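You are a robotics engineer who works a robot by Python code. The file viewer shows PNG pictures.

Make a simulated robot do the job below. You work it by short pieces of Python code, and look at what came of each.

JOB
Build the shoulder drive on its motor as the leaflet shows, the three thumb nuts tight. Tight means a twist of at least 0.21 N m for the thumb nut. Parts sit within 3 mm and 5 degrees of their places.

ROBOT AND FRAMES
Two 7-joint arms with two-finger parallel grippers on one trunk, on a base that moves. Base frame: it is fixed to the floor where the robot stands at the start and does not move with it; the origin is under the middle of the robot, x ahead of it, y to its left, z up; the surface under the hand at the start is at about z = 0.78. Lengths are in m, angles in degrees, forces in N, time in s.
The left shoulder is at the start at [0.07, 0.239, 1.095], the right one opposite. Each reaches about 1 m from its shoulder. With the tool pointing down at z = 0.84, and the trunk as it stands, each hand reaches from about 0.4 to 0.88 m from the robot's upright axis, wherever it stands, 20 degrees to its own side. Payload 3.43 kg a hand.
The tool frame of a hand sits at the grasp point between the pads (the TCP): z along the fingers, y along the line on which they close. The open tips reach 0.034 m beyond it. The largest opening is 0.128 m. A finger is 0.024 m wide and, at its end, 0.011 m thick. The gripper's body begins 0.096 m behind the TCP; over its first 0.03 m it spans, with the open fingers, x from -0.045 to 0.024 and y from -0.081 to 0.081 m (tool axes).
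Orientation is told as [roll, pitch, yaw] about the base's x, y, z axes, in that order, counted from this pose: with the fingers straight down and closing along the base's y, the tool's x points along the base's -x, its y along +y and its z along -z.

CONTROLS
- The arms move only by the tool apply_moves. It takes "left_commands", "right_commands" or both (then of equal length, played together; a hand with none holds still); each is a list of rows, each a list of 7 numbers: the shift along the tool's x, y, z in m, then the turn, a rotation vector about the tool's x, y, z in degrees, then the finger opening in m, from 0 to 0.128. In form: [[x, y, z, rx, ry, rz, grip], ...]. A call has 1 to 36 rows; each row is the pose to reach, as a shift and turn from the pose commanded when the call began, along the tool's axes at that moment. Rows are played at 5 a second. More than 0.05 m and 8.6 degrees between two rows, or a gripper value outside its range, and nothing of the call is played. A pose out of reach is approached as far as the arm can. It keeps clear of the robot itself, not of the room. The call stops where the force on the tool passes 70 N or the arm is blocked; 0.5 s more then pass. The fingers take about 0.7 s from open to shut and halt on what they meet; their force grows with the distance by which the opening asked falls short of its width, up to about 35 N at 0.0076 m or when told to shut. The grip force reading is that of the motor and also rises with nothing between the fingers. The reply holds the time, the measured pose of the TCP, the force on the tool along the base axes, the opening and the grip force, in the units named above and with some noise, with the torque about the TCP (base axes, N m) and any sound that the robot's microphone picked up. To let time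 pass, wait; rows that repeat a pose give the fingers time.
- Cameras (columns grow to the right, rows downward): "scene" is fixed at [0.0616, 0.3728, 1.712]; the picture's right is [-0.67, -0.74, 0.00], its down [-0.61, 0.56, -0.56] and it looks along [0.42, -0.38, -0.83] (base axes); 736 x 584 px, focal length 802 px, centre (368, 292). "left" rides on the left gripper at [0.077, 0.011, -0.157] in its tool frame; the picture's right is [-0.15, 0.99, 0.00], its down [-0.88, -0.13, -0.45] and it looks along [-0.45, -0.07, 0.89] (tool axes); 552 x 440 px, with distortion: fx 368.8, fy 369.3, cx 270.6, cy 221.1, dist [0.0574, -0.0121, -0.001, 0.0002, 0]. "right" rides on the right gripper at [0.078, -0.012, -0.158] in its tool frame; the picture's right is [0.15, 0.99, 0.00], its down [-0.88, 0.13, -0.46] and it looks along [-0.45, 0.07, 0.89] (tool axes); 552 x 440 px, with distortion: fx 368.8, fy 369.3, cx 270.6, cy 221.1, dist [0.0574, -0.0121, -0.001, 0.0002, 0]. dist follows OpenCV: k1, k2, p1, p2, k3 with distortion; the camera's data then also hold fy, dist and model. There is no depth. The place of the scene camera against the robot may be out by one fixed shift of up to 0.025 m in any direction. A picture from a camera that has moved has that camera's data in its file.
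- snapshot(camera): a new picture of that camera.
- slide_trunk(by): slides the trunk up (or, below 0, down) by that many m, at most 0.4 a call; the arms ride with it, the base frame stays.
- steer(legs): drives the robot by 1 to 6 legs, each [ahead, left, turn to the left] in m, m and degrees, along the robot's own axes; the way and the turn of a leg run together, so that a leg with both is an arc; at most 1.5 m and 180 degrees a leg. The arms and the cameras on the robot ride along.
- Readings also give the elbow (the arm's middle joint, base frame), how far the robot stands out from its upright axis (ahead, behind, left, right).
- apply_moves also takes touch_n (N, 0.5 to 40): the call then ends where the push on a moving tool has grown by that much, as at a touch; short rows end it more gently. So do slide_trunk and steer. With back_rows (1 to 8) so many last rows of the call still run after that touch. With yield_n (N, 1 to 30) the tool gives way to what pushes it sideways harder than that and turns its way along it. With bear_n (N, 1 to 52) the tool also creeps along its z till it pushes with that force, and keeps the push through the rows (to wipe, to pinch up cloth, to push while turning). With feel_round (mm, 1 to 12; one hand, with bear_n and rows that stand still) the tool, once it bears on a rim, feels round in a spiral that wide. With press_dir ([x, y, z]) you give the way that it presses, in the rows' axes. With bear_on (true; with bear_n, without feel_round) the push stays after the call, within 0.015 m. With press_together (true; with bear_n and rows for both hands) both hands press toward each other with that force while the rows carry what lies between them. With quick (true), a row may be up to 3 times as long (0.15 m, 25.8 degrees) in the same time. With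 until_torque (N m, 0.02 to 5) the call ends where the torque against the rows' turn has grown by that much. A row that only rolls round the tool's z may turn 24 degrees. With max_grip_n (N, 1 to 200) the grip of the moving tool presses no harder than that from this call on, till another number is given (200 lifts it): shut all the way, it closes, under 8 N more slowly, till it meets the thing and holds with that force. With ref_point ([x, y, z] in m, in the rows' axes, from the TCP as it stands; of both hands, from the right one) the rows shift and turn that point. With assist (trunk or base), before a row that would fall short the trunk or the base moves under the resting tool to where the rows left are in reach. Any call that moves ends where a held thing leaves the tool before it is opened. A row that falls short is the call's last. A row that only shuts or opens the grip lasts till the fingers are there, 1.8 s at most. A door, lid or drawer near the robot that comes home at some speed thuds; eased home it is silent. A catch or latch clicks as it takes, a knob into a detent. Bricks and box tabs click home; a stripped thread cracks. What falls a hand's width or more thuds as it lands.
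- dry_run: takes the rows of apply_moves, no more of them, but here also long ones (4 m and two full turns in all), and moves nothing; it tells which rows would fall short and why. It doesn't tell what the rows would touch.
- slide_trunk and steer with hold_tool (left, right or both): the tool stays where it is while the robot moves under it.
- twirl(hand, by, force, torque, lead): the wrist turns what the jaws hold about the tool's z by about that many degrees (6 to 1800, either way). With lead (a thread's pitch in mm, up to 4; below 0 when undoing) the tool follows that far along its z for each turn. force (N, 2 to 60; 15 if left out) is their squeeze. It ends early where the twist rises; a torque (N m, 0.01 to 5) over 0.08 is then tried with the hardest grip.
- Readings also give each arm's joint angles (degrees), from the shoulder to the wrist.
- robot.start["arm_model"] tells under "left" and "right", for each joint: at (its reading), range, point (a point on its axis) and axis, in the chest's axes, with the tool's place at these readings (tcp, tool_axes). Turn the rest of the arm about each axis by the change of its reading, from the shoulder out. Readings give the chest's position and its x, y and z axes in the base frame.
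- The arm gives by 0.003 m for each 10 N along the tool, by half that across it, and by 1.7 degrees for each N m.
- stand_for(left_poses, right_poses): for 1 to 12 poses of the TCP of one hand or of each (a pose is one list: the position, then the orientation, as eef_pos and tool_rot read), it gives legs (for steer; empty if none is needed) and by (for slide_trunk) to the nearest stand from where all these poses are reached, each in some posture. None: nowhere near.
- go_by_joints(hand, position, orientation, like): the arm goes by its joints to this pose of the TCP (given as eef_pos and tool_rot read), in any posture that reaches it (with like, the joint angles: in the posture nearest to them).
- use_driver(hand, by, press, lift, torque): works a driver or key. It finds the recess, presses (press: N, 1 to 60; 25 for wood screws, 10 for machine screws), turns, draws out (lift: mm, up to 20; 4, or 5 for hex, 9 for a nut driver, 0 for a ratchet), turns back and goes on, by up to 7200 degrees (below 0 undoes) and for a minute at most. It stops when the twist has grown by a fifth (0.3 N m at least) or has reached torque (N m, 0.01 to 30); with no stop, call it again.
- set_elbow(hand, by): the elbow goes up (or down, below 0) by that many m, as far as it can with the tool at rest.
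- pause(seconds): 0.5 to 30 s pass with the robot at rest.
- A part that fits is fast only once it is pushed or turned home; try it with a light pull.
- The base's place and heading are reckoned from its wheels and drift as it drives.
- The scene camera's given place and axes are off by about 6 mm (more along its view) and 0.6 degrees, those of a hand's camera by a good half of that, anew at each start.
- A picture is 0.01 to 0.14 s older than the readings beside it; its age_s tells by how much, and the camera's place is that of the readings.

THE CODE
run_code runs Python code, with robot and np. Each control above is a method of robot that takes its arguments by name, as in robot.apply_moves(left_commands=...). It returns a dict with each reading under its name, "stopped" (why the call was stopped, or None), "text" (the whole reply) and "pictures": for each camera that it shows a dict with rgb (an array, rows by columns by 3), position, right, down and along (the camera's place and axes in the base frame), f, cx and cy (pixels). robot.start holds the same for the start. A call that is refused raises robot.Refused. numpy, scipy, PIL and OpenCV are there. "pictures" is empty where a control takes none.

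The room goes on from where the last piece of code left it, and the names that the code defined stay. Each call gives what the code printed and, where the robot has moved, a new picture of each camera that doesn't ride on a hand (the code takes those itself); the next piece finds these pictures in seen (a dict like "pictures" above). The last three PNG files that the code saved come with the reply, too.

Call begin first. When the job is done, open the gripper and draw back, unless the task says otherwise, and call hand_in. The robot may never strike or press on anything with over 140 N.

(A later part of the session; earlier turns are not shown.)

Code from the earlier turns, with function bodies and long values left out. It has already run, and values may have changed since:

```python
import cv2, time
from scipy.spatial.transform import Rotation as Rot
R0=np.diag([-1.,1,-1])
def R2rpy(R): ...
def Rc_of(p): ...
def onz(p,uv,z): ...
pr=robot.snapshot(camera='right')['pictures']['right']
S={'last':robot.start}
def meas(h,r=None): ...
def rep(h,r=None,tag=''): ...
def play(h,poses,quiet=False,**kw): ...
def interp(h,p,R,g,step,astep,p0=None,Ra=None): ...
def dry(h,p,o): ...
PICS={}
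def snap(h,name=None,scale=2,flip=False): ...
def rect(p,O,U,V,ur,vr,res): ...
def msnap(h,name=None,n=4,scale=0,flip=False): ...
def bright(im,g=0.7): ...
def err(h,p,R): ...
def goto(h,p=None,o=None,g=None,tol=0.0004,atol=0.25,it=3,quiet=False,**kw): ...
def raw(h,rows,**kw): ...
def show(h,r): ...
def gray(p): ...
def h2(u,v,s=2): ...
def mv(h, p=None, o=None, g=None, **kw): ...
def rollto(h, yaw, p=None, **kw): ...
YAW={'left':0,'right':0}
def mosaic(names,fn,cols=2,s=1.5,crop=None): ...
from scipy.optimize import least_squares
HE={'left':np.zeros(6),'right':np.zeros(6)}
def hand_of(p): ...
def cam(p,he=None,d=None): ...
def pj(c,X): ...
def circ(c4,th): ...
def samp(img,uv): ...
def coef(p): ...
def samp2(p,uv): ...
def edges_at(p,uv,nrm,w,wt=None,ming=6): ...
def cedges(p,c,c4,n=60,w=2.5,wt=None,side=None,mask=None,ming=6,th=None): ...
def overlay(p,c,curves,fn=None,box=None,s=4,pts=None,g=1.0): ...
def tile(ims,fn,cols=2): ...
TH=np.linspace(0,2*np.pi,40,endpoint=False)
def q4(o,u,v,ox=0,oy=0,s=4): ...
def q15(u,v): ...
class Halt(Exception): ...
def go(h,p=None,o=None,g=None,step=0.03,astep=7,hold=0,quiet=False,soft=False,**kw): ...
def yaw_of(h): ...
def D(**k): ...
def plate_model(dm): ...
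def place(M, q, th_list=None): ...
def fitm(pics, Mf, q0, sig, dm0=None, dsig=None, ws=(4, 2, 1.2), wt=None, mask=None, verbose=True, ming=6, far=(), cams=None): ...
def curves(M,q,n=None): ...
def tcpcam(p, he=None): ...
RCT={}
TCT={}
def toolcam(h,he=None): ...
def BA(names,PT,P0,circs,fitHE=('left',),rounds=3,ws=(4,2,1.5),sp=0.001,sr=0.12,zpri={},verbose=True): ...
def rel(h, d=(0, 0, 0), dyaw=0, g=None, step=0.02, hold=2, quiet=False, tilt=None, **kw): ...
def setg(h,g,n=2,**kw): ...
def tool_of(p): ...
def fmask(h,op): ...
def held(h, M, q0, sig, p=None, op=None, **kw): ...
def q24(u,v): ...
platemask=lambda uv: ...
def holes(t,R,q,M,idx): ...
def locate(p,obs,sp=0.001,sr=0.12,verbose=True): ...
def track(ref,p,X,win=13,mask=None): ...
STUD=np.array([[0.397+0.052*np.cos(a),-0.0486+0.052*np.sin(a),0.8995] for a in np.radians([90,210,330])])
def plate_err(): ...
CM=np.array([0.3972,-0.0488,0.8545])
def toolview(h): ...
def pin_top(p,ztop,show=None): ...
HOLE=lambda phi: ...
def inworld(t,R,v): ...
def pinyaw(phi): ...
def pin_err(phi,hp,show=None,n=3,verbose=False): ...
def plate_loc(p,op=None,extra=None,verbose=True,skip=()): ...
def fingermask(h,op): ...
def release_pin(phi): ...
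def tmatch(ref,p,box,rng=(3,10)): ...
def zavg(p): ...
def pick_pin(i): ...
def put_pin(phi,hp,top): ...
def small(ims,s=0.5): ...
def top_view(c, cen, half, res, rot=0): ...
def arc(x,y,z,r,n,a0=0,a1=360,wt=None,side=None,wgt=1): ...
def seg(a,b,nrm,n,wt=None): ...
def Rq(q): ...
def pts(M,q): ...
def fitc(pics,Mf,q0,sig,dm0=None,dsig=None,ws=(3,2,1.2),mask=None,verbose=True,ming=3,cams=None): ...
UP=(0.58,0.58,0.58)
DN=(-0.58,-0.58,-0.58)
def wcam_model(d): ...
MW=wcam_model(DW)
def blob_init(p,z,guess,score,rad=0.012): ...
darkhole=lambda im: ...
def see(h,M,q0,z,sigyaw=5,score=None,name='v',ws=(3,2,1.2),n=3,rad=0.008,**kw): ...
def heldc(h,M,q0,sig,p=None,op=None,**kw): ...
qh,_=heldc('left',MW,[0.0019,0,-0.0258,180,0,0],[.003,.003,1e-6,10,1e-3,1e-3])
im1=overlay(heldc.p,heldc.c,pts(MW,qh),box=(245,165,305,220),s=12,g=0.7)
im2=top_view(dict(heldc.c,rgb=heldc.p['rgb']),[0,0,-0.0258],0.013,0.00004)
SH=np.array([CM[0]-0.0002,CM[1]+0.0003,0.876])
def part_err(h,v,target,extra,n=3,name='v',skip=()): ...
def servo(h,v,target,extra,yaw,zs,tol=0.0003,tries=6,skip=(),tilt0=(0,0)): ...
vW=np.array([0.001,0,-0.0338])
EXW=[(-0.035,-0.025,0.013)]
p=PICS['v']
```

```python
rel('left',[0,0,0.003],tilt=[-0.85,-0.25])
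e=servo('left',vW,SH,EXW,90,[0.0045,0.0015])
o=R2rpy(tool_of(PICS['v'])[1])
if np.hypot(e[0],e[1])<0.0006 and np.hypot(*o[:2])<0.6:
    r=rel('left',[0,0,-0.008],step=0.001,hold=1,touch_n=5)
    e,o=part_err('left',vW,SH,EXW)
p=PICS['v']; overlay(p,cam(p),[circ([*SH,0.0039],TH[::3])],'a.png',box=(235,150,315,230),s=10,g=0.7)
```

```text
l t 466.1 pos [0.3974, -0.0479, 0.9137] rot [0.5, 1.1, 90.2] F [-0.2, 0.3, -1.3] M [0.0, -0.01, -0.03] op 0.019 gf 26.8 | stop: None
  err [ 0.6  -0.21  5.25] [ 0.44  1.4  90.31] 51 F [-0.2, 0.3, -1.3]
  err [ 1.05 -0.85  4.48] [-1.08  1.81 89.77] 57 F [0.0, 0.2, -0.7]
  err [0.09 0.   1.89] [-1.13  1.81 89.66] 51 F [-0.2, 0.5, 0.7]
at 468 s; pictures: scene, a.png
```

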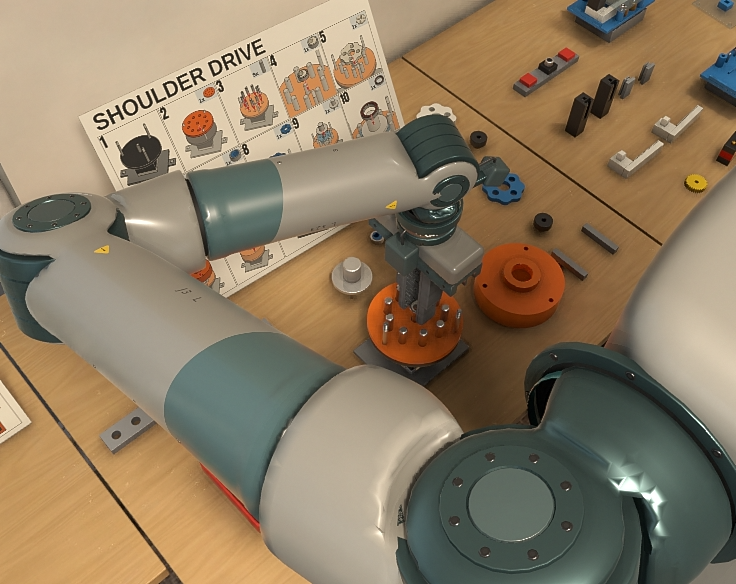

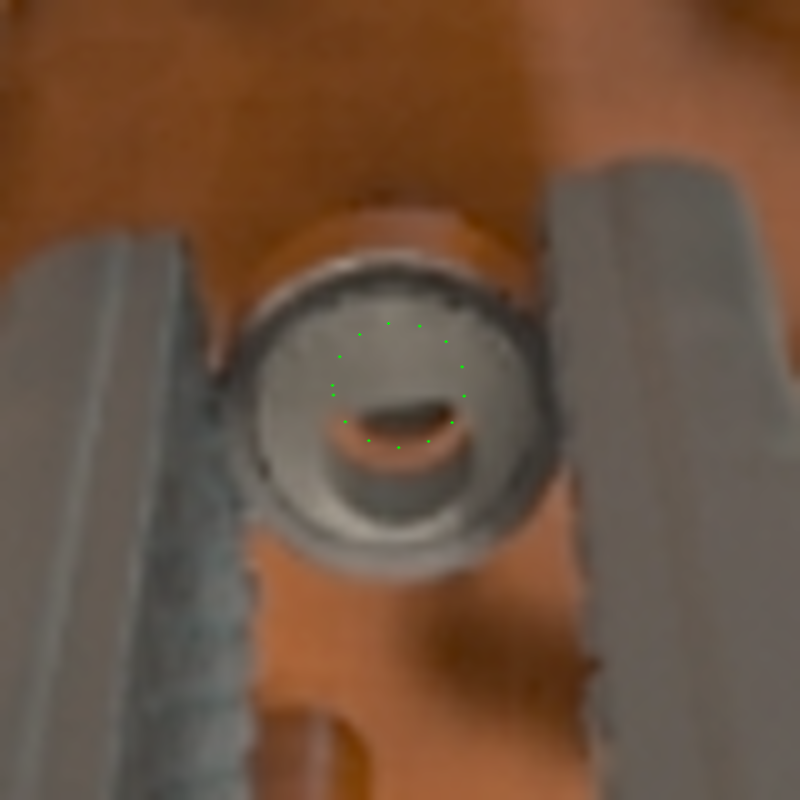

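```python
def lev(o): return Rot.from_euler('z',o[2],degrees=True).apply([-o[0],-o[1],0])[:2]
def servo(h,v,target,extra,yaw,zs,tol=0.0003,tries=6,skip=(),ytol=0.6):
    for zt in zs:
        e,o=part_err(h,v,target,extra,n=2,skip=skip); dy=(yaw-o[2]+180)%360-180; tl=lev(o)
        rel(h,[-e[0],-e[1],zt-e[2]],dyaw=dy if abs(dy)>0.3 else 0,tilt=tl if np.hypot(*tl)>0.3 and zt>0.003 else None,step=0.008,quiet=True)
    for k in range(tries):
        e,o=part_err(h,v,target,extra,skip=skip); dy=(yaw-o[2]+180)%360-180
        if np.hypot(e[0],e[1])<tol and abs(e[2]-zs[-1])<0.001 and abs(dy)<ytol or k==tries-1: break
        rel(h,[-e[0]*0.7,-e[1]*0.7,np.clip(zs[-1]-e[2],-0.002,0.002)],dyaw=dy if abs(dy)>ytol*0.7 else 0,quiet=True)
    return e
e=servo('left',vW,SH,EXW,90,[0.005,0.0045,0.0015])
o=R2rpy(tool_of(PICS['v'])[1])
if np.hypot(e[0],e[1])<0.0006 and np.hypot(*o[:2])<0.6:
    r=rel('left',[0,0,-0.008],step=0.001,hold=1,touch_n=5)
    e,o=part_err('left',vW,SH,EXW)
p=PICS['v']; overlay(p,cam(p),[circ([*SH,0.0039],TH[::3])],'a.png',box=(235,150,315,230),s=10,g=0.7)
```

```text
err [ 0.09 -0.01  1.93] [-1.12  1.81 89.66] 51 F [-0.2, 0.5, 0.7]
  err [-0.31  0.61  5.56] [-0.03 -0.27 90.25] 51 F [0.2, 0.5, 0.1]
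  err [-0.38  0.6   3.71] [-0.05 -0.36 90.18] 48 F [-0.3, 0.2, -0.3]
  err [-0.13 -1.16  1.94] [ 0.04 -0.31 90.1 ] 48 F [1.3, 0.1, -0.5]
  err [ 0.74 -0.6   0.97] [-0.04 -0.31 90.13] 47 F [-0.5, 0.0, -0.7]
  err [-0.18  0.28  1.31] [-0.03 -0.2  90.23] 49 F [0.7, -0.6, 0.8]
  err [-0.17  0.33  1.32] [-0.03 -0.18 90.23] 49 F [0.5, 0.3, -0.2]
  err [-0.2   0.29  1.27] [-0.03 -0.21 90.23] 49 F [0.5, -0.6, -0.2]
  err [ 0.05 -0.    2.43] [-0.02 -0.3  90.04] 48 F [-0.2, 0.2, -0.1]
 l t 475.4 pos [0.3956, -0.0488, 0.9053] rot [-0.2, -0.2, 90.1] F [1.5, -0.9, 0.8] M [-0.06, -0.05, -0.04] op 0.019 gf 27.6 | stop: None
  err [-0.26 -0.11 -5.23] [-0.13 -0.22 90.09] 47 F [1.5, -0.9, 0.8]
at 475 s; pictures: scene, a.png
```

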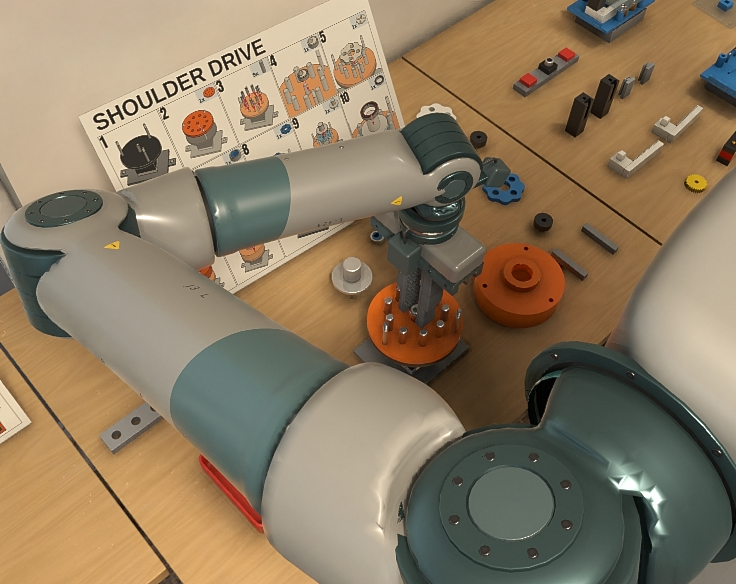

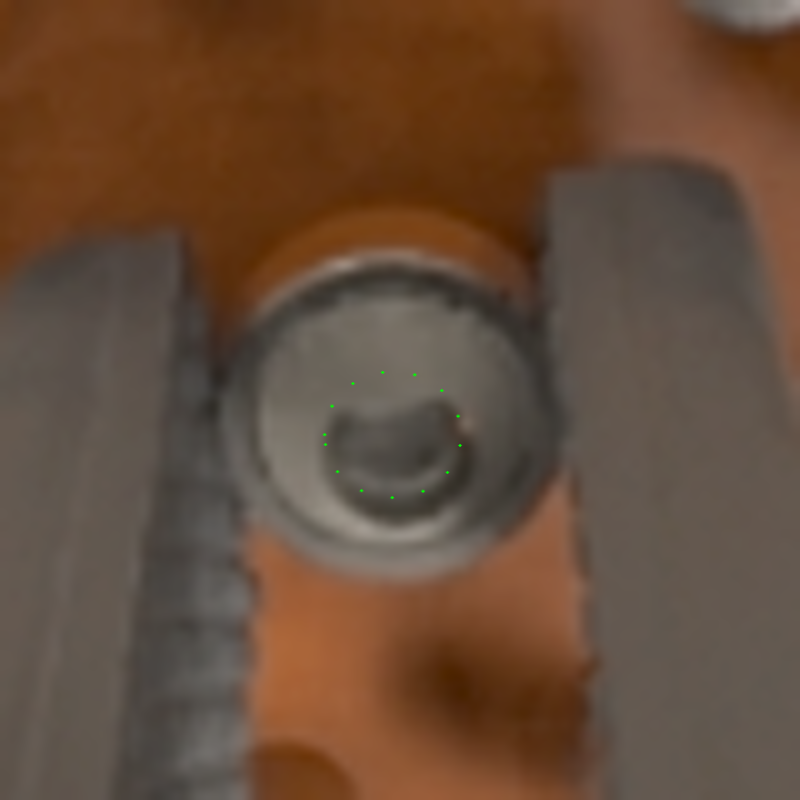

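```python
r=rel('left',[0.0002,0,-0.017],step=0.001,hold=1,touch_n=6)
e,o=part_err('left',vW,SH,EXW)
if e[2]<-0.0172:
    setg('left',0.026); rel('left',[0,0,0.02],step=0.005,hold=0,quiet=True); rel('left',[0,0,0.035],step=0.012)
    rollto('left',20,[CM[0]+0.005,CM[1],0.945],g=0.128); p=msnap('left','u3',n=5); plate_loc(p)
    q,_=fitc([p],MW,[SH[0],SH[1],CM[2]+0.008,270,0,0],[.001,.001,.002,3,1e-3,1e-3],mask=lambda uv,p:np.linalg.norm(uv-pj(cam(p),SH-[0,0,0.003]),axis=1)>8)
p=PICS['u3'] if 'u3' in PICS else PICS['v']; overlay(p,cam(p),[circ([SH[0],SH[1]-0.002,CM[2]+0.008,0.010],TH[::2])],'a.png',box=(190,70,360,240),s=6,g=0.8)
```

```text
l t 479.3 pos [0.3961, -0.0498, 0.893] rot [-0.1, -0.3, 90.1] F [-0.1, -0.1, -0.7] M [-0.01, -0.01, 0.0] op 0.019 gf 27.2 | stop: stopped in row 17 (left hand): the force on the tool changed by as much as was asked; the commanded pose now lies on the row's line, as far along as the tool got
  err [  0.07  -0.32 -18.05] [-0.   -0.17 90.08] 45 F [-0.1, -0.1, -0.7]
 l t 480.1 pos [0.3956, -0.0494, 0.8933] rot [0.0, -0.3, 90.1] F [-0.3, 0.0, 0.4] M [0.01, 0.0, 0.0] op 0.0259 gf 0.0 | stop: None
 l t 482.3 pos [0.3967, -0.0507, 0.9483] rot [0.0, -0.3, 90.1] F [-0.1, 0.0, 0.5] M [-0.01, 0.01, -0.03] op 0.0259 gf 0.0 | stop: None
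 l t 484.6 pos [0.402, -0.0468, 0.9442] rot [0.4, 0.1, 20.1] F [-0.3, 0.1, 0.2] M [0.0, 0.0, 0.01] op 0.1279 gf 0.0 | stop: None
q [ 0.3971 -0.0485  0.8587] [90.   -0.1  -0.04] dm [] mad 0.08 n 107 in 107
q [ 0.3968 -0.0486  0.8659] [271.69  -0.    -0.  ] dm [] mad 0.10 n 47 in 47
at 485 s; pictures: scene, a.png
```

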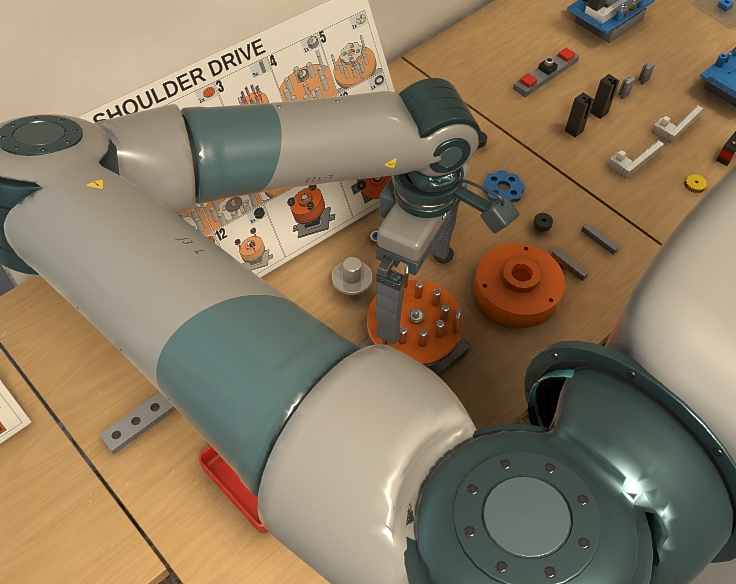

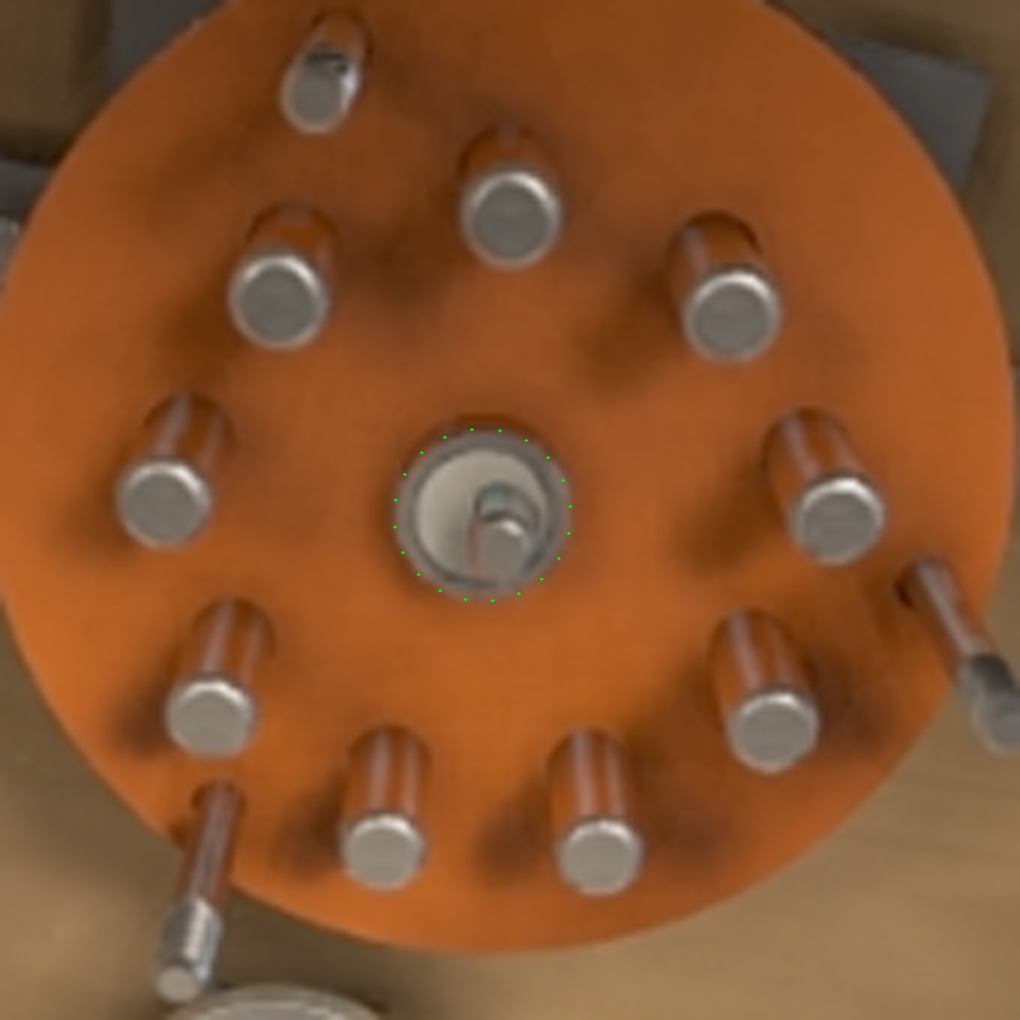

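```python
mv('left',[0.42,0.02,1.0])
rollto('left',20,[0.45,0.30,1.08])
_snap0=snap
def snap(h,name=None,scale=2,flip=False):
    p=_snap0(h,name,scale,flip); p['hand']=h; return p
YAW['right']=0
mv('right',[0.44,-0.20,1.10])
mv('right',[CM[0]+0.01,CM[1],0.96]); print(S['last']['right_joint angles'])
RN=[]
for i,(yaw,z) in enumerate([(0,0.96),(70,0.95),(-70,0.965),(-140,0.95),(-200,0.96),(-100,0.99),(-20,0.945)]):
    d=np.array([np.cos(np.radians(yaw)),np.sin(np.radians(yaw)),0])
    rollto('right',yaw,[*(CM+d*0.01)[:2],z]); msnap('right','rc%d'%i,n=3); RN.append('rc%d'%i); print(S['last']['right_joint angles'])
mosaic(RN[:6],'a.png',cols=3,s=1,crop=(0,0,552,360))
```

```text
l t 485.9 pos [0.4192, 0.0218, 0.9999] rot [0.0, -0.1, 20.0] F [-0.1, 1.0, -1.3] M [-0.01, 0.05, 0.0] op 0.1279 gf 0.0 | stop: None
 l t 489.6 pos [0.4484, 0.2985, 1.0813] rot [0.0, 0.1, 20.1] F [0.1, 0.6, -0.2] M [0.02, 0.01, -0.01] op 0.1279 gf 0.2 | stop: None
 r t 492.5 pos [0.4387, -0.1994, 1.0998] rot [0.1, 0.1, 0.0] F [-0.2, -0.3, -0.2] M [-0.04, 0.0, 0.01] op 0.1278 gf 0.0 | stop: None
 r t 494.5 pos [0.409, -0.0485, 0.9623] rot [0.0, 0.1, 0.0] F [-0.1, -0.5, 0.4] M [-0.01, 0.0, 0.0] op 0.1278 gf 0.1 | stop: None
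[79.1, 23.4, -98.4, 128.4, -105.8, 86.5, -73.8]
 r t 495.5 pos [0.4059, -0.0492, 0.9611] rot [0.1, 0.1, 0.0] F [0.2, 0.0, 0.2] M [0.03, 0.0, -0.02] op 0.1278 gf 0.1 | stop: None
[78.8, 23.5, -98.5, 128.5, -106.2, 86.4, -73.7]
 r t 497.7 pos [0.402, -0.0403, 0.9486] rot [-0.1, -0.2, 70.0] F [0.0, 0.2, -0.3] M [0.01, 0.02, -0.02] op 0.1278 gf 0.0 | stop: None
[83.8, 20.8, -106.4, 128.2, -106.7, 79.1, -140.1]
 r t 503.0 pos [0.3994, -0.057, 0.9643] rot [-0.4, -0.5, -69.9] F [-0.5, -0.1, -0.5] M [-0.01, -0.04, -0.01] op 0.1278 gf 0.1 | stop: None
[72.3, 24.7, -90.9, 130.4, -107.6, 94.6, -4.9]
 r t 505.3 pos [0.3896, -0.0563, 0.9503] rot [-0.1, 0.2, -140.3] F [0.6, 0.3, -0.3] M [-0.01, 0.01, 0.0] op 0.1278 gf 0.1 | stop: None
[65.8, 24.8, -87.2, 131.3, -111.9, 98.4, 64.5]
 r t 507.4 pos [0.3871, -0.0445, 0.9597] rot [0.1, -0.3, 160.4] F [0.6, -0.7, -0.3] M [-0.02, 0.01, -0.01] op 0.1278 gf 0.0 | stop: None
[65.7, 22.8, -85.4, 131.0, -110.5, 100.5, 124.9]
 r t 510.5 pos [0.3953, -0.0599, 0.9904] rot [0.3, 0.4, -100.2] F [0.0, -1.0, -1.4] M [-0.05, -0.01, 0.01] op 0.1278 gf 0.1 | stop: None
[78.1, 25.2, -93.5, 132.9, -104.5, 90.9, 28.0]
 r t 513.2 pos [0.4081, -0.0516, 0.9439] rot [-0.3, -0.1, -20.0] F [1.2, -0.1, -0.7] M [0.0, 0.0, 0.01] op 0.1278 gf 0.1 | stop: None
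[81.1, 23.1, -103.8, 127.9, -107.4, 81.9, -52.9]
at 513 s; pictures: scene, a.png
```

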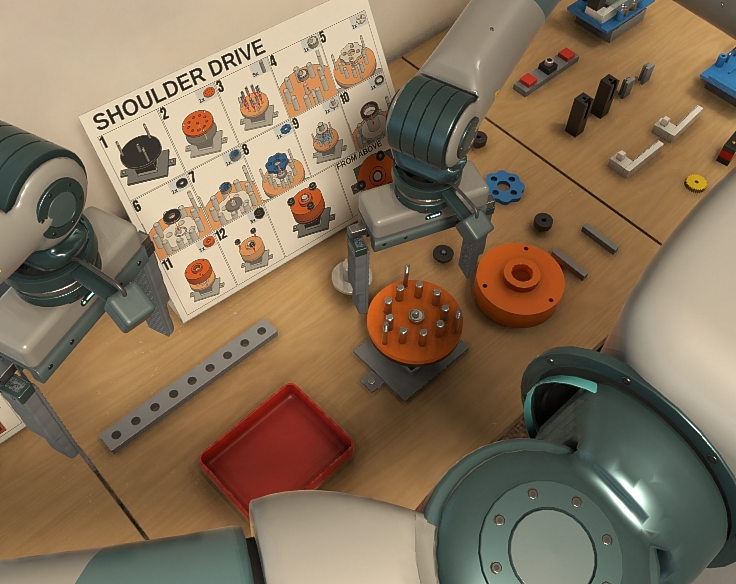

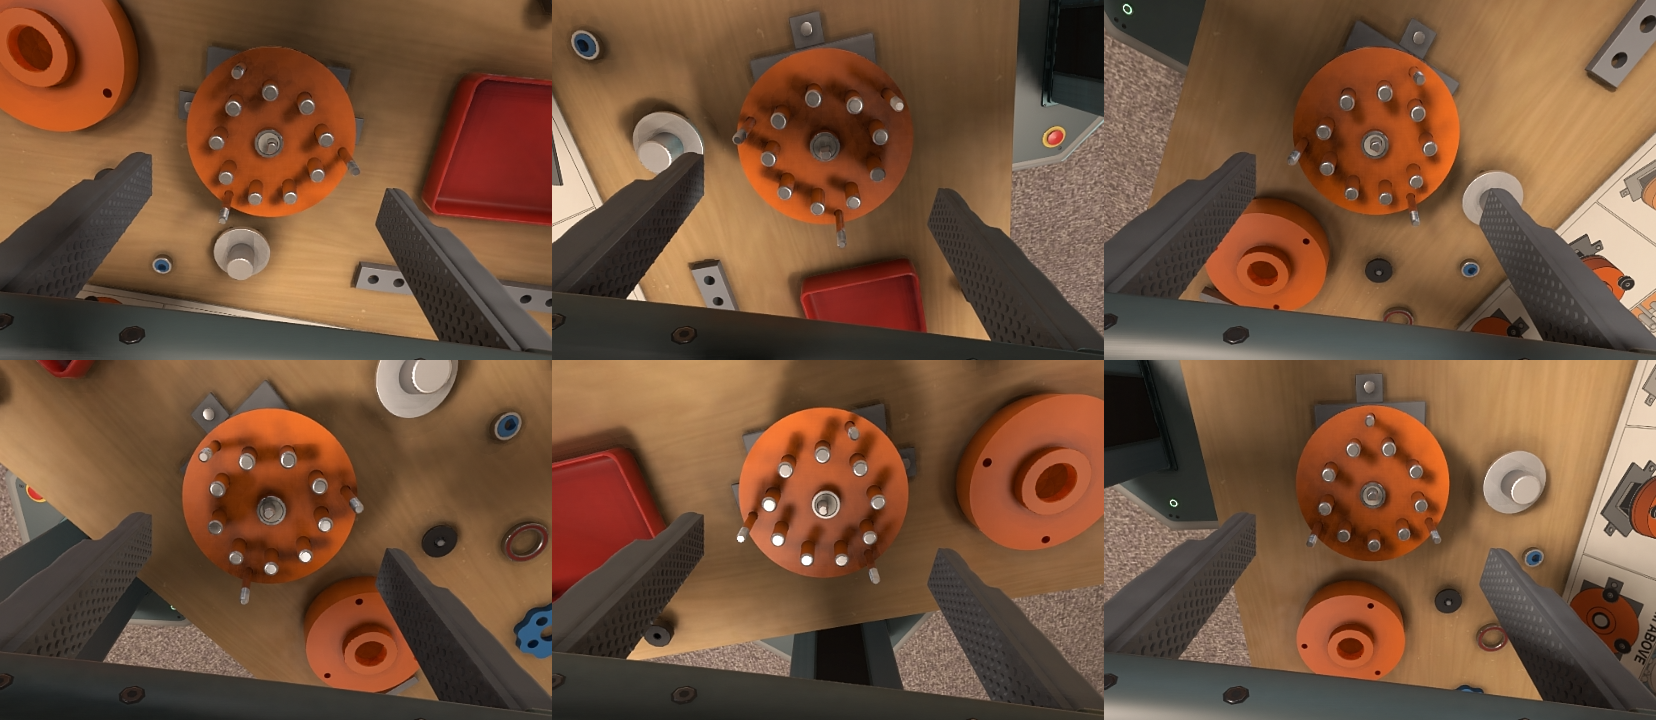

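```python
ll=[PICS[n] for n in RN]
RCT['right']=Rot.from_matrix([p['tcp'][1].T@Rc_of(p) for p in ll]).mean().as_matrix()
TCT['right']=np.mean([p['tcp'][1].T@(p['position']-p['tcp'][0]) for p in ll],0); print(RCT['right'].T,TCT['right'])
OR=(0.9,-0.1,-0.8)
def asm_model(d=(0.0047,0.0236)):
    M=[arc(0,0,0,0.06,120,side='far')]
    for f in range(30,390,40): M.append(arc(0.036*np.cos(np.radians(f)),0.036*np.sin(np.radians(f)),d[1],d[0],14,wt=OR))
    return M
def studmask(p,op):
    c=cam(p); m=fingermask(hand_of(p),op)
    for s in STUD: cv2.fillConvexPoly(m,cv2.convexHull(pj(c,np.vstack([circ([s[0],s[1],z,0.006],TH) for z in(CM[2],0.905)])).astype(np.float32)).round().astype(np.int32),0)
    return lambda uv,p=None: m[np.clip(uv[:,1].round().astype(int),0,439),np.clip(uv[:,0].round().astype(int),0,551)]>0
for n in ['u1','u2','u3']:
    p=PICS[n]; p.pop('d',None)
    q,dm=fitc([p],asm_model,[*CM,0,0,0],[.004,.004,.004,1,1,1],[0.0047,0.0236],[.0005,.001],ws=(4,3,2,1.2),mask=studmask(p,0.128))
def he_step(names,h,ws):
    out=[]
    for n in names:
        p=PICS[n]; p.pop('d',None); c=cam(p)
        q,_=fitc([p],asm_model(dm),[*CM,0,0,0],[.006,.006,.008,1,1,1],ws=ws,mask=studmask(p,0.128))
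        R=Rq(q); pos=CM+R.T@(c['position']-q[:3]); Rc=R.T@c['Rc']; out.append((p,pos,Rc,c['Rc'].T@(q[:3]-c['position'])))
    def res(x):
        r=[]
        for p,pos,Rc,xc in out:
            c=cam(p,x[:6]); r+=list((c['position']+c['Rc']@xc-CM-np.r_[x[6:8],0])/0.001)+list(Rot.from_matrix(c['Rc'].T@Rc).as_rotvec(degrees=True)/0.3)
        return np.r_[r,x[6:8]/0.001]
    s=least_squares(res,np.r_[HE[h],0,0],x_scale=1e-3); HE[h]=s.x[:6]
    print('HE',HE[h][:3]*1000,np.degrees(HE[h][3:]),'tool',RCT[h]@HE[h][:3]*1000,'shift',s.x[6:]*1000,'rms',np.sqrt(np.mean(s.fun**2)))
he_step(RN,'right',(9,6,4,2,1.2)); he_step(RN,'right',(4,2,1.2))
```

```text
[[ 0.1466  0.9892  0.0002]
 [-0.8809  0.1307 -0.455 ]
 [-0.4501  0.0665  0.8905]] [ 0.078  -0.0118 -0.1572]
q [ 0.3987 -0.0477  0.8585] [-0.3  -0.62 -0.43] dm [ 4.95 23.7 ] mad 0.14 n 209 in 194
q [ 0.3959 -0.05    0.8569] [-0.19 -0.17 -0.41] dm [ 4.98 24.02] mad 0.12 n 216 in 199
q [ 0.3971 -0.0484  0.8587] [-0.33 -0.44 -0.13] dm [ 4.97 24.08] mad 0.12 n 212 in 204
q [ 0.3975 -0.0488  0.8567] [-0.29 -0.42 -0.37] dm [] mad 0.12 n 218 in 203
q [ 0.3976 -0.0465  0.8565] [-0.22 -0.52 -0.43] dm [] mad 0.16 n 204 in 181
q [ 0.3945 -0.0498  0.8552] [-0.12 -0.12 -0.44] dm [] mad 0.12 n 216 in 196
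q [ 0.394  -0.0461  0.8555] [-0.17 -0.08 -0.5 ] dm [] mad 0.11 n 217 in 199
q [ 0.3951 -0.0455  0.8559] [-0.23 -0.12 -0.6 ] dm [] mad 0.15 n 204 in 185
q [ 0.394  -0.0489  0.8558] [-0.23  0.03 -0.52] dm [] mad 0.12 n 224 in 203
q [ 0.3966 -0.0503  0.855 ] [-0.23 -0.28 -0.3 ] dm [] mad 0.11 n 221 in 205
HE [ 1.7665 -0.4601 -2.0671] [-0.051   0.0879 -0.1932] tool [ 1.5947  1.5498 -1.6311] shift [-1.1655  1.1555] rms 0.838784083742159
q [ 0.3961 -0.047   0.8584] [-0.08 -0.41 -0.41] dm [] mad 0.12 n 220 in 203
q [ 0.3954 -0.0472  0.8582] [-0.02 -0.47 -0.46] dm [] mad 0.16 n 204 in 183
q [ 0.3957 -0.0478  0.8569] [ 0.09 -0.17 -0.46] dm [] mad 0.12 n 216 in 196
q [ 0.3962 -0.0466  0.8572] [ 0.04 -0.11 -0.46] dm [] mad 0.12 n 217 in 199
q [ 0.3958 -0.0477  0.8576] [-0.04 -0.1  -0.55] dm [] mad 0.16 n 208 in 187
q [ 0.396  -0.0479  0.8575] [-0.02 -0.03 -0.51] dm [] mad 0.12 n 224 in 203
q [ 0.3958 -0.0482  0.8567] [-0.02 -0.3  -0.35] dm [] mad 0.11 n 217 in 201
HE [ 1.7772 -0.4581 -2.0607] [-0.0507  0.0868 -0.1987] tool [ 1.5916  1.561  -1.6262] shift [-1.1637  1.1534] rms 0.8347573345072926
at 513 s; pictures: none, as the robot has not moved
```

```python
def he_step(names,h,ws):
    out=[]; Rt=Rq([0,0,0,-0.25,-0.3,-0.4])
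    for n in names:
        p=PICS[n]; p.pop('d',None); c=cam(p)
        q,_=fitc([p],asm_model(dm),[*CM,0,0,0],[.006,.006,.008,1,1,1],ws=ws,mask=studmask(p,0.128),verbose=False)
        R=Rq(q)@Rt.T; Rc=R.T@c['Rc']; out.append((p,Rc,c['Rc'].T@(q[:3]-c['position'])))
    def res(x):
        r=[]
        for p,Rc,xc in out:
            c=cam(p,x[:6]); r+=list((c['position']+c['Rc']@xc-CM-np.r_[x[6:8],0])/0.001)+list(Rot.from_matrix(c['Rc'].T@Rc).as_rotvec(degrees=True)/0.3)
        return np.r_[r,x[6:8]/0.003]
    s=least_squares(res,np.r_[HE[h],0,0],x_scale=1e-3); HE[h]=s.x[:6]
    print('HE',HE[h][:3]*1000,np.degrees(HE[h][3:]),'tool',RCT[h]@HE[h][:3]*1000,'shift',s.x[6:]*1000,'rms',np.sqrt(np.mean(s.fun**2)))
he_step(RN,'right',(3,2,1.2))
c=cam(pr|{'hand':'right'})
for n,uv,z in [('wdisc',(336,475),.788),('nutC',(322,380),.795),('bdisc',(383,259),.788),('nutB',(411,118),.795),('ring',(536,316),.786),('leafcorner',(497,400),.78),('spacer',(634,251),.795),('bcam',(672,381),.788)]: print(n,onz(c,h2(*uv),z))
mv('right',[0.45,-0.15,0.99])
rollto('right',0,[0.56,-0.36,0.93]); msnap('right','d0',scale=2)
```

```text
HE [ 1.8818 -1.0521 -2.1996] [-0.1693  0.0095  0.0437] tool [ 2.1927  1.5777 -1.4797] shift [-1.3158  1.2979] rms 0.40315252326173956
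wdisc [ 0.6801 -0.3781  0.788 ]
nutC [ 0.5986 -0.3878  0.795 ]
bdisc [ 0.5077 -0.35    0.788 ]
nutB [ 0.4187 -0.3355  0.795 ]
ring [ 0.5321 -0.2428  0.786 ]
leafcorner [ 0.6025 -0.2623  0.78  ]
spacer [ 0.4765 -0.1855  0.795 ]
bcam [ 0.5656 -0.1379  0.788 ]
 r t 514.8 pos [0.4487, -0.1514, 0.9911] rot [-0.3, 0.0, -20.2] F [1.3, 0.8, 0.6] M [-0.01, 0.04, -0.01] op 0.1278 gf 0.0 | stop: None
 r t 518.0 pos [0.5641, -0.3569, 0.9293] rot [0.1, 0.1, 0.2] F [0.2, -0.3, 0.4] M [0.01, -0.02, -0.01] op 0.1278 gf 0.0 | stop: None
at 518 s; pictures: scene, d0.png
```

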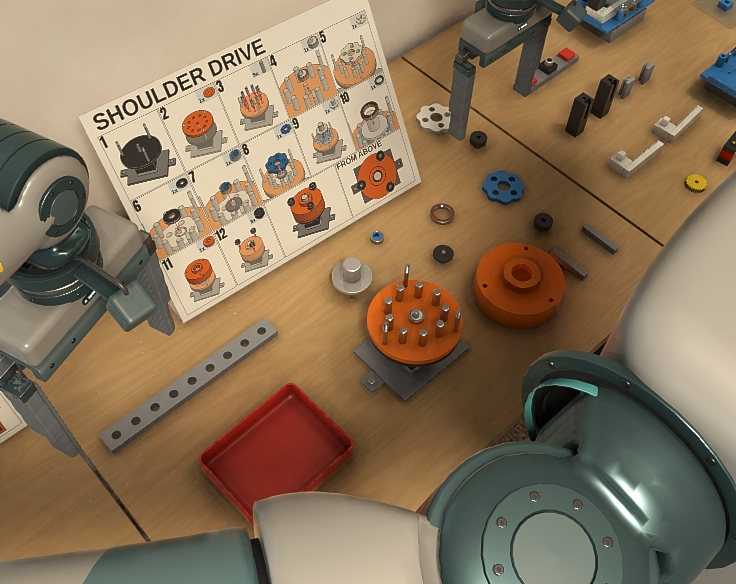

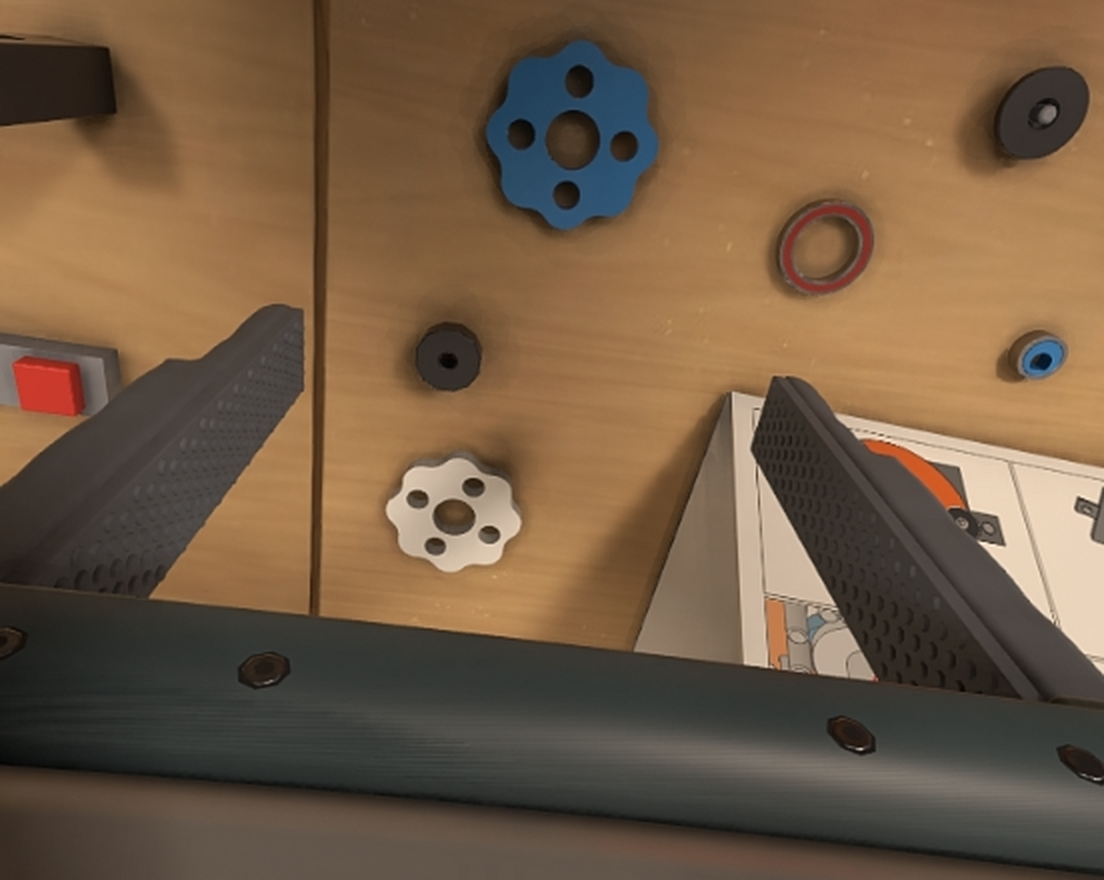

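```python
def cyc(rr,e=0.002,R=0.036,n=96,ph=0):
    t=(np.arange(n)+0.5)*2*np.pi/n; Pp=np.c_[R*np.cos(t)-e*np.cos(9*t),R*np.sin(t)-e*np.sin(9*t)]
    T=np.c_[-R*np.sin(t)+9*e*np.sin(9*t),R*np.cos(t)-9*e*np.cos(9*t)]; T/=np.linalg.norm(T,axis=1,keepdims=True); Nn=np.c_[T[:,1],-T[:,0]]
    Rz=Rot.from_euler('z',ph,degrees=True).as_matrix()
    return np.c_[Pp-rr*Nn,np.zeros(n)]@Rz.T,np.c_[Nn,np.zeros(n)]@Rz.T
def disc_model(d,ph=0,wo=DN,wi=UP,side='far'):
    rr,e,rc,rp,rh=d; X,Nn=cyc(rr,e,ph=ph)
    return [dict(X=X,N=Nn,wt=wo,side=side),arc(0,0,0,rc,28,wt=wi)]+[arc(rp*np.cos(a),rp*np.sin(a),0,rh,16,wt=wi) for a in np.radians([0,90,180,270])]
BL=(-0.7,0.1,0.7); NBL=(0.7,-0.1,-0.7)
p=PICS['d0'];c=cam(p)
cc=onz(c,h2(454,516),0.788); a=onz(c,h2(490,535),0.788)-cc; print(cc,np.degrees(np.arctan2(a[1],a[0])),np.linalg.norm(a))
qD,dD=fitc([p],disc_model,[*cc,np.degrees(np.arctan2(a[1],a[0])),0,0],[.003,.003,1e-6,5,1e-3,1e-3],[.005,.002,.0102,.019,.005],[.001]*5)
cc=onz(c,h2(573,140),0.788); a=onz(c,h2(624,146),0.788)-cc
qB,dB=fitc([p],lambda d:disc_model(d,22.5,NBL,BL),[*cc,np.degrees(np.arctan2(a[1],a[0])),0,0],[.003,.003,1e-6,5,1e-3,1e-3],[.005,.002,.0102,.019,.005],[.001]*5)
im1=overlay(p,c,pts(disc_model(dD),qD),s=7); im2=overlay(p,c,pts(disc_model(dB,22.5),qB),s=6); tile([im1,im2],'a.png')
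```

```text
[ 0.6806 -0.3797  0.788 ] 65.60151132733357 0.020243355130366826
q [ 0.6813 -0.3798  0.788 ] [67.41  0.   -0.  ] dm [ 5.49  1.96 10.27 19.56  5.26] mad 0.05 n 148 in 148
q [ 0.5076 -0.3516  0.788 ] [92.65  0.   -0.  ] dm [ 5.59  1.92 10.2  19.43  5.16] mad 0.05 n 188 in 188
at 518 s; pictures: a.png
```

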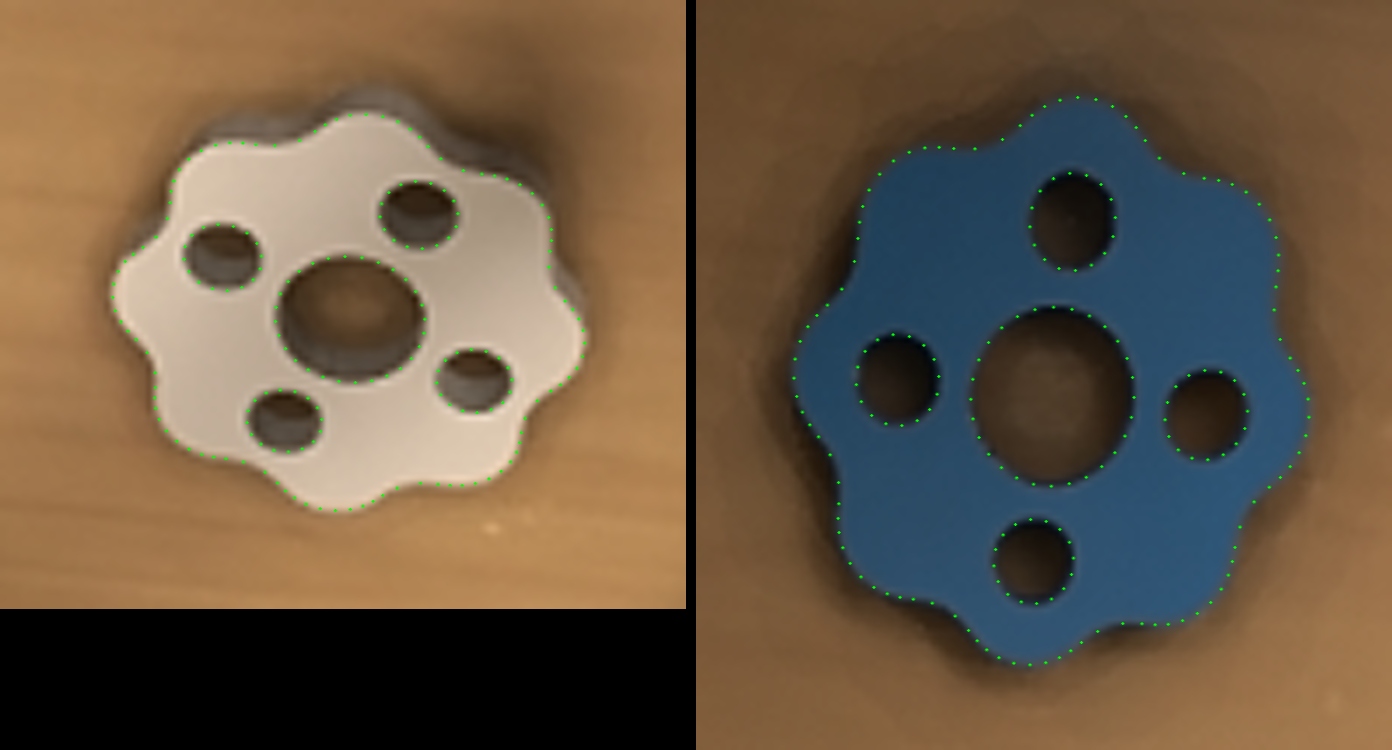

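```python
MD=disc_model(dD)
rollto('right',-22.6,[0.681,-0.3798,0.87],g=0.076); print(S['last']['right_joint angles'])
for zt in (0.83,0.825):
    qD,t,R=see('right',MD,qD,0.788,ws=(5,3,2,1.2)); d=qD[:3]-t; o=R2rpy(R); print(d*1000,o)
    rel('right',[d[0],d[1],zt-t[2]],dyaw=qD[3]-90-o[2],tilt=lev(o),step=0.01,quiet=True)
r=rel('right',[0,0,-0.016],step=0.001,hold=0,touch_n=3)
r=raw('right',[[0,0,0,0,0,0,0.076]]*6,bear_n=2.5); rep('right')
qh,dD=heldc('right',disc_model,[0,0,-0.026,90,0,0],[.003,.003,1e-6,3,.5,.5],dm0=dD,dsig=[.001]*5,ws=(4,3,2,1.2))
overlay(heldc.p,heldc.c,pts(disc_model(dD),qh),'a.png',box=(160,100,390,290),s=5)
```

```text
r t 519.9 pos [0.6796, -0.3819, 0.8706] rot [0.0, -0.1, -22.5] F [0.0, 0.2, -0.2] M [0.01, 0.02, 0.03] op 0.076 gf 0.0 | stop: None
[79.7, 44.3, -104.2, 74.5, -91.9, 67.1, -126.0]
q [ 0.6814 -0.379   0.788 ] [67.49  0.    0.  ] dm [] mad 0.10 n 153 in 153
[  2.4708   1.3474 -82.6367] [  0.1501  -0.2978 -22.4765]
q [ 0.6815 -0.3793  0.788 ] [67.44  0.    0.  ] dm [] mad 0.09 n 153 in 153
[  0.7206  -0.8735 -42.2578] [ -0.0561  -0.0682 -22.5849]
 r t 525.6 pos [0.6804, -0.3799, 0.8133] rot [0.0, -0.1, -22.5] F [1.4, -0.5, 0.7] M [-0.05, 0.01, 0.04] op 0.076 gf 0.0 | stop: stopped in row 14 (right hand): the force on the tool changed by as much as was asked; the commanded pose now lies on the row's line, as far along as the tool got
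 r t 527.0 pos [0.6804, -0.3796, 0.8133] rot [0.0, -0.1, -22.5] F [0.6, -0.3, 2.6] M [0.0, 0.0, 0.01] op 0.076 gf 0.0 | stop: None
q [-0.0006 -0.0008 -0.026 ] [89.95 -0.   -0.17] dm [ 5.64  1.94 10.27 19.44  5.3 ] mad 0.07 n 153 in 153
at 527 s; pictures: scene, a.png
```

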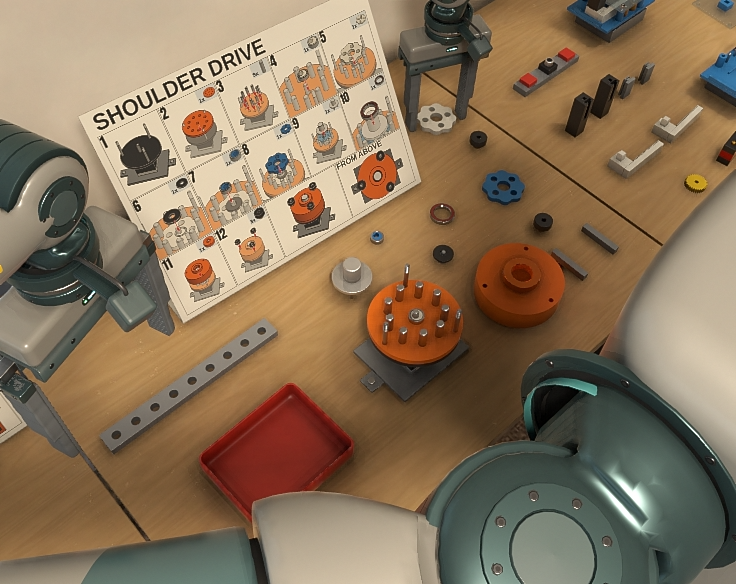

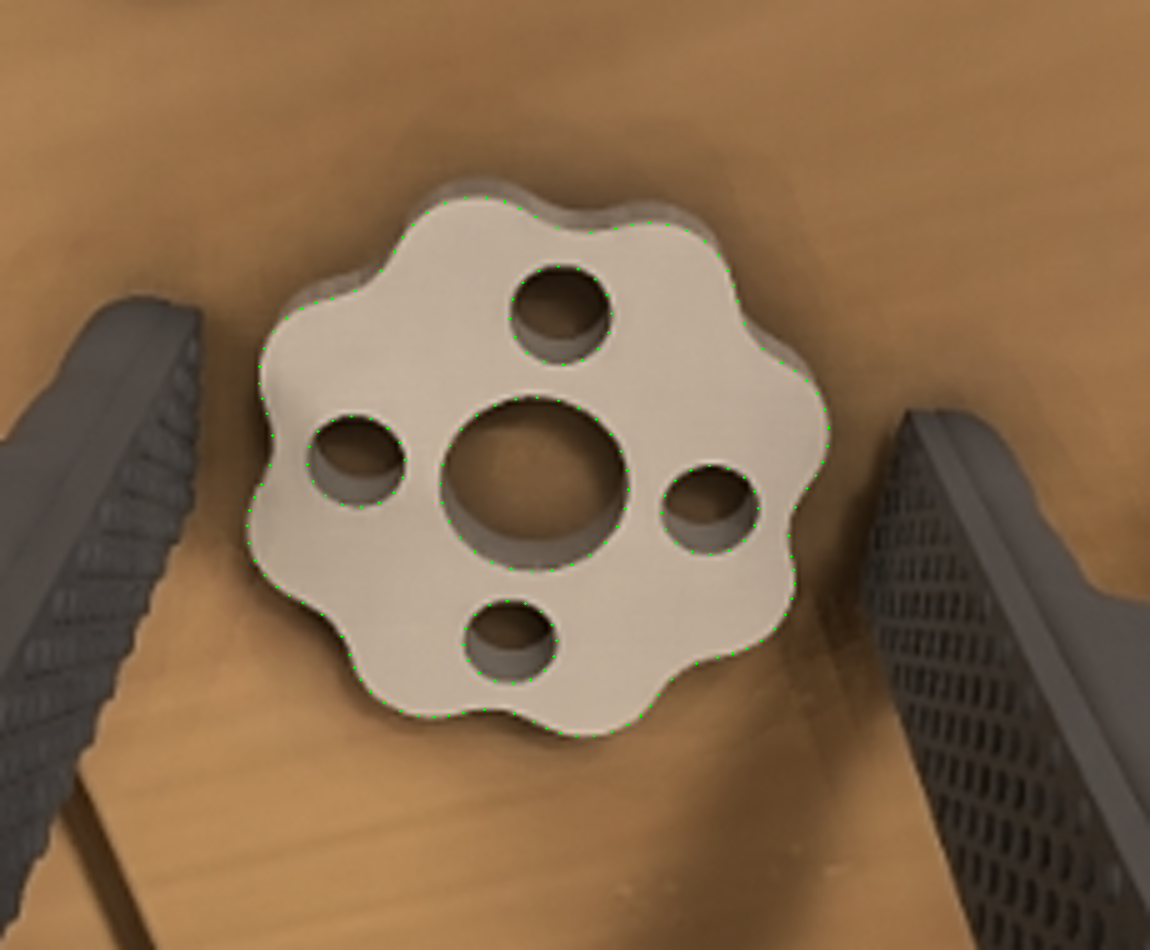

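```python
DD=dD.copy(); MD=disc_model(DD)
def tool2base(h,v): return (meas(h)[1]@R0.T)@np.array(v,float)
for k in range(4):
    d=tool2base('right',[qh[0],qh[1],0])*(1 if k==0 else 0.7); dz=qh[2]+0.030
    if k and abs(dz)<0.0005 and abs(qh[1])<0.0007: break
    rel('right',[d[0],d[1],dz+(0.0007 if k==0 else 0)],quiet=True)
    qh,_=heldc('right',MD,[0,0,-0.030,90,0,0],[.003,.003,.003,3,.2,.2],ws=(4,3,2,1.2))
setg('right',0.0,n=3,max_grip_n=30)
qh,_=heldc('right',MD,qh,[.003,.003,.003,3,2,2],ws=(4,3,2,1.2))
rel('right',[0,0,0.025],step=0.004)
qh,_=heldc('right',MD,qh,[.003,.003,.003,3,2,2],ws=(4,3,2,1.2))
overlay(heldc.p,heldc.c,pts(MD,qh),'a.png',box=(160,100,390,290),s=5)
```

```text
q [-0.0008  0.0008 -0.0288] [90.02 -0.02 -0.1 ] dm [] mad 0.05 n 153 in 153
q [-0.     -0.0001 -0.0305] [90.03 -0.02 -0.05] dm [] mad 0.06 n 153 in 153
q [ 0.0004  0.0005 -0.0296] [90.05 -0.04 -0.1 ] dm [] mad 0.06 n 153 in 153
 r t 530.3 pos [0.6789, -0.3807, 0.8174] rot [0.0, 0.0, -22.5] F [-0.1, 0.9, -0.1] M [-0.02, -0.02, -0.02] op 0.0598 gf 27.1 | stop: None
q [ 0.0004  0.0002 -0.0294] [89.78  0.09 -0.15] dm [] mad 0.05 n 132 in 131
 r t 532.1 pos [0.6799, -0.3788, 0.8437] rot [0.0, 0.0, -22.5] F [-0.2, -0.1, -0.1] M [0.05, -0.01, -0.01] op 0.0598 gf 27.6 | stop: None
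q [ 0.0004  0.0002 -0.0294] [89.79  0.1  -0.2 ] dm [] mad 0.06 n 126 in 125
at 532 s; pictures: scene, a.png
```

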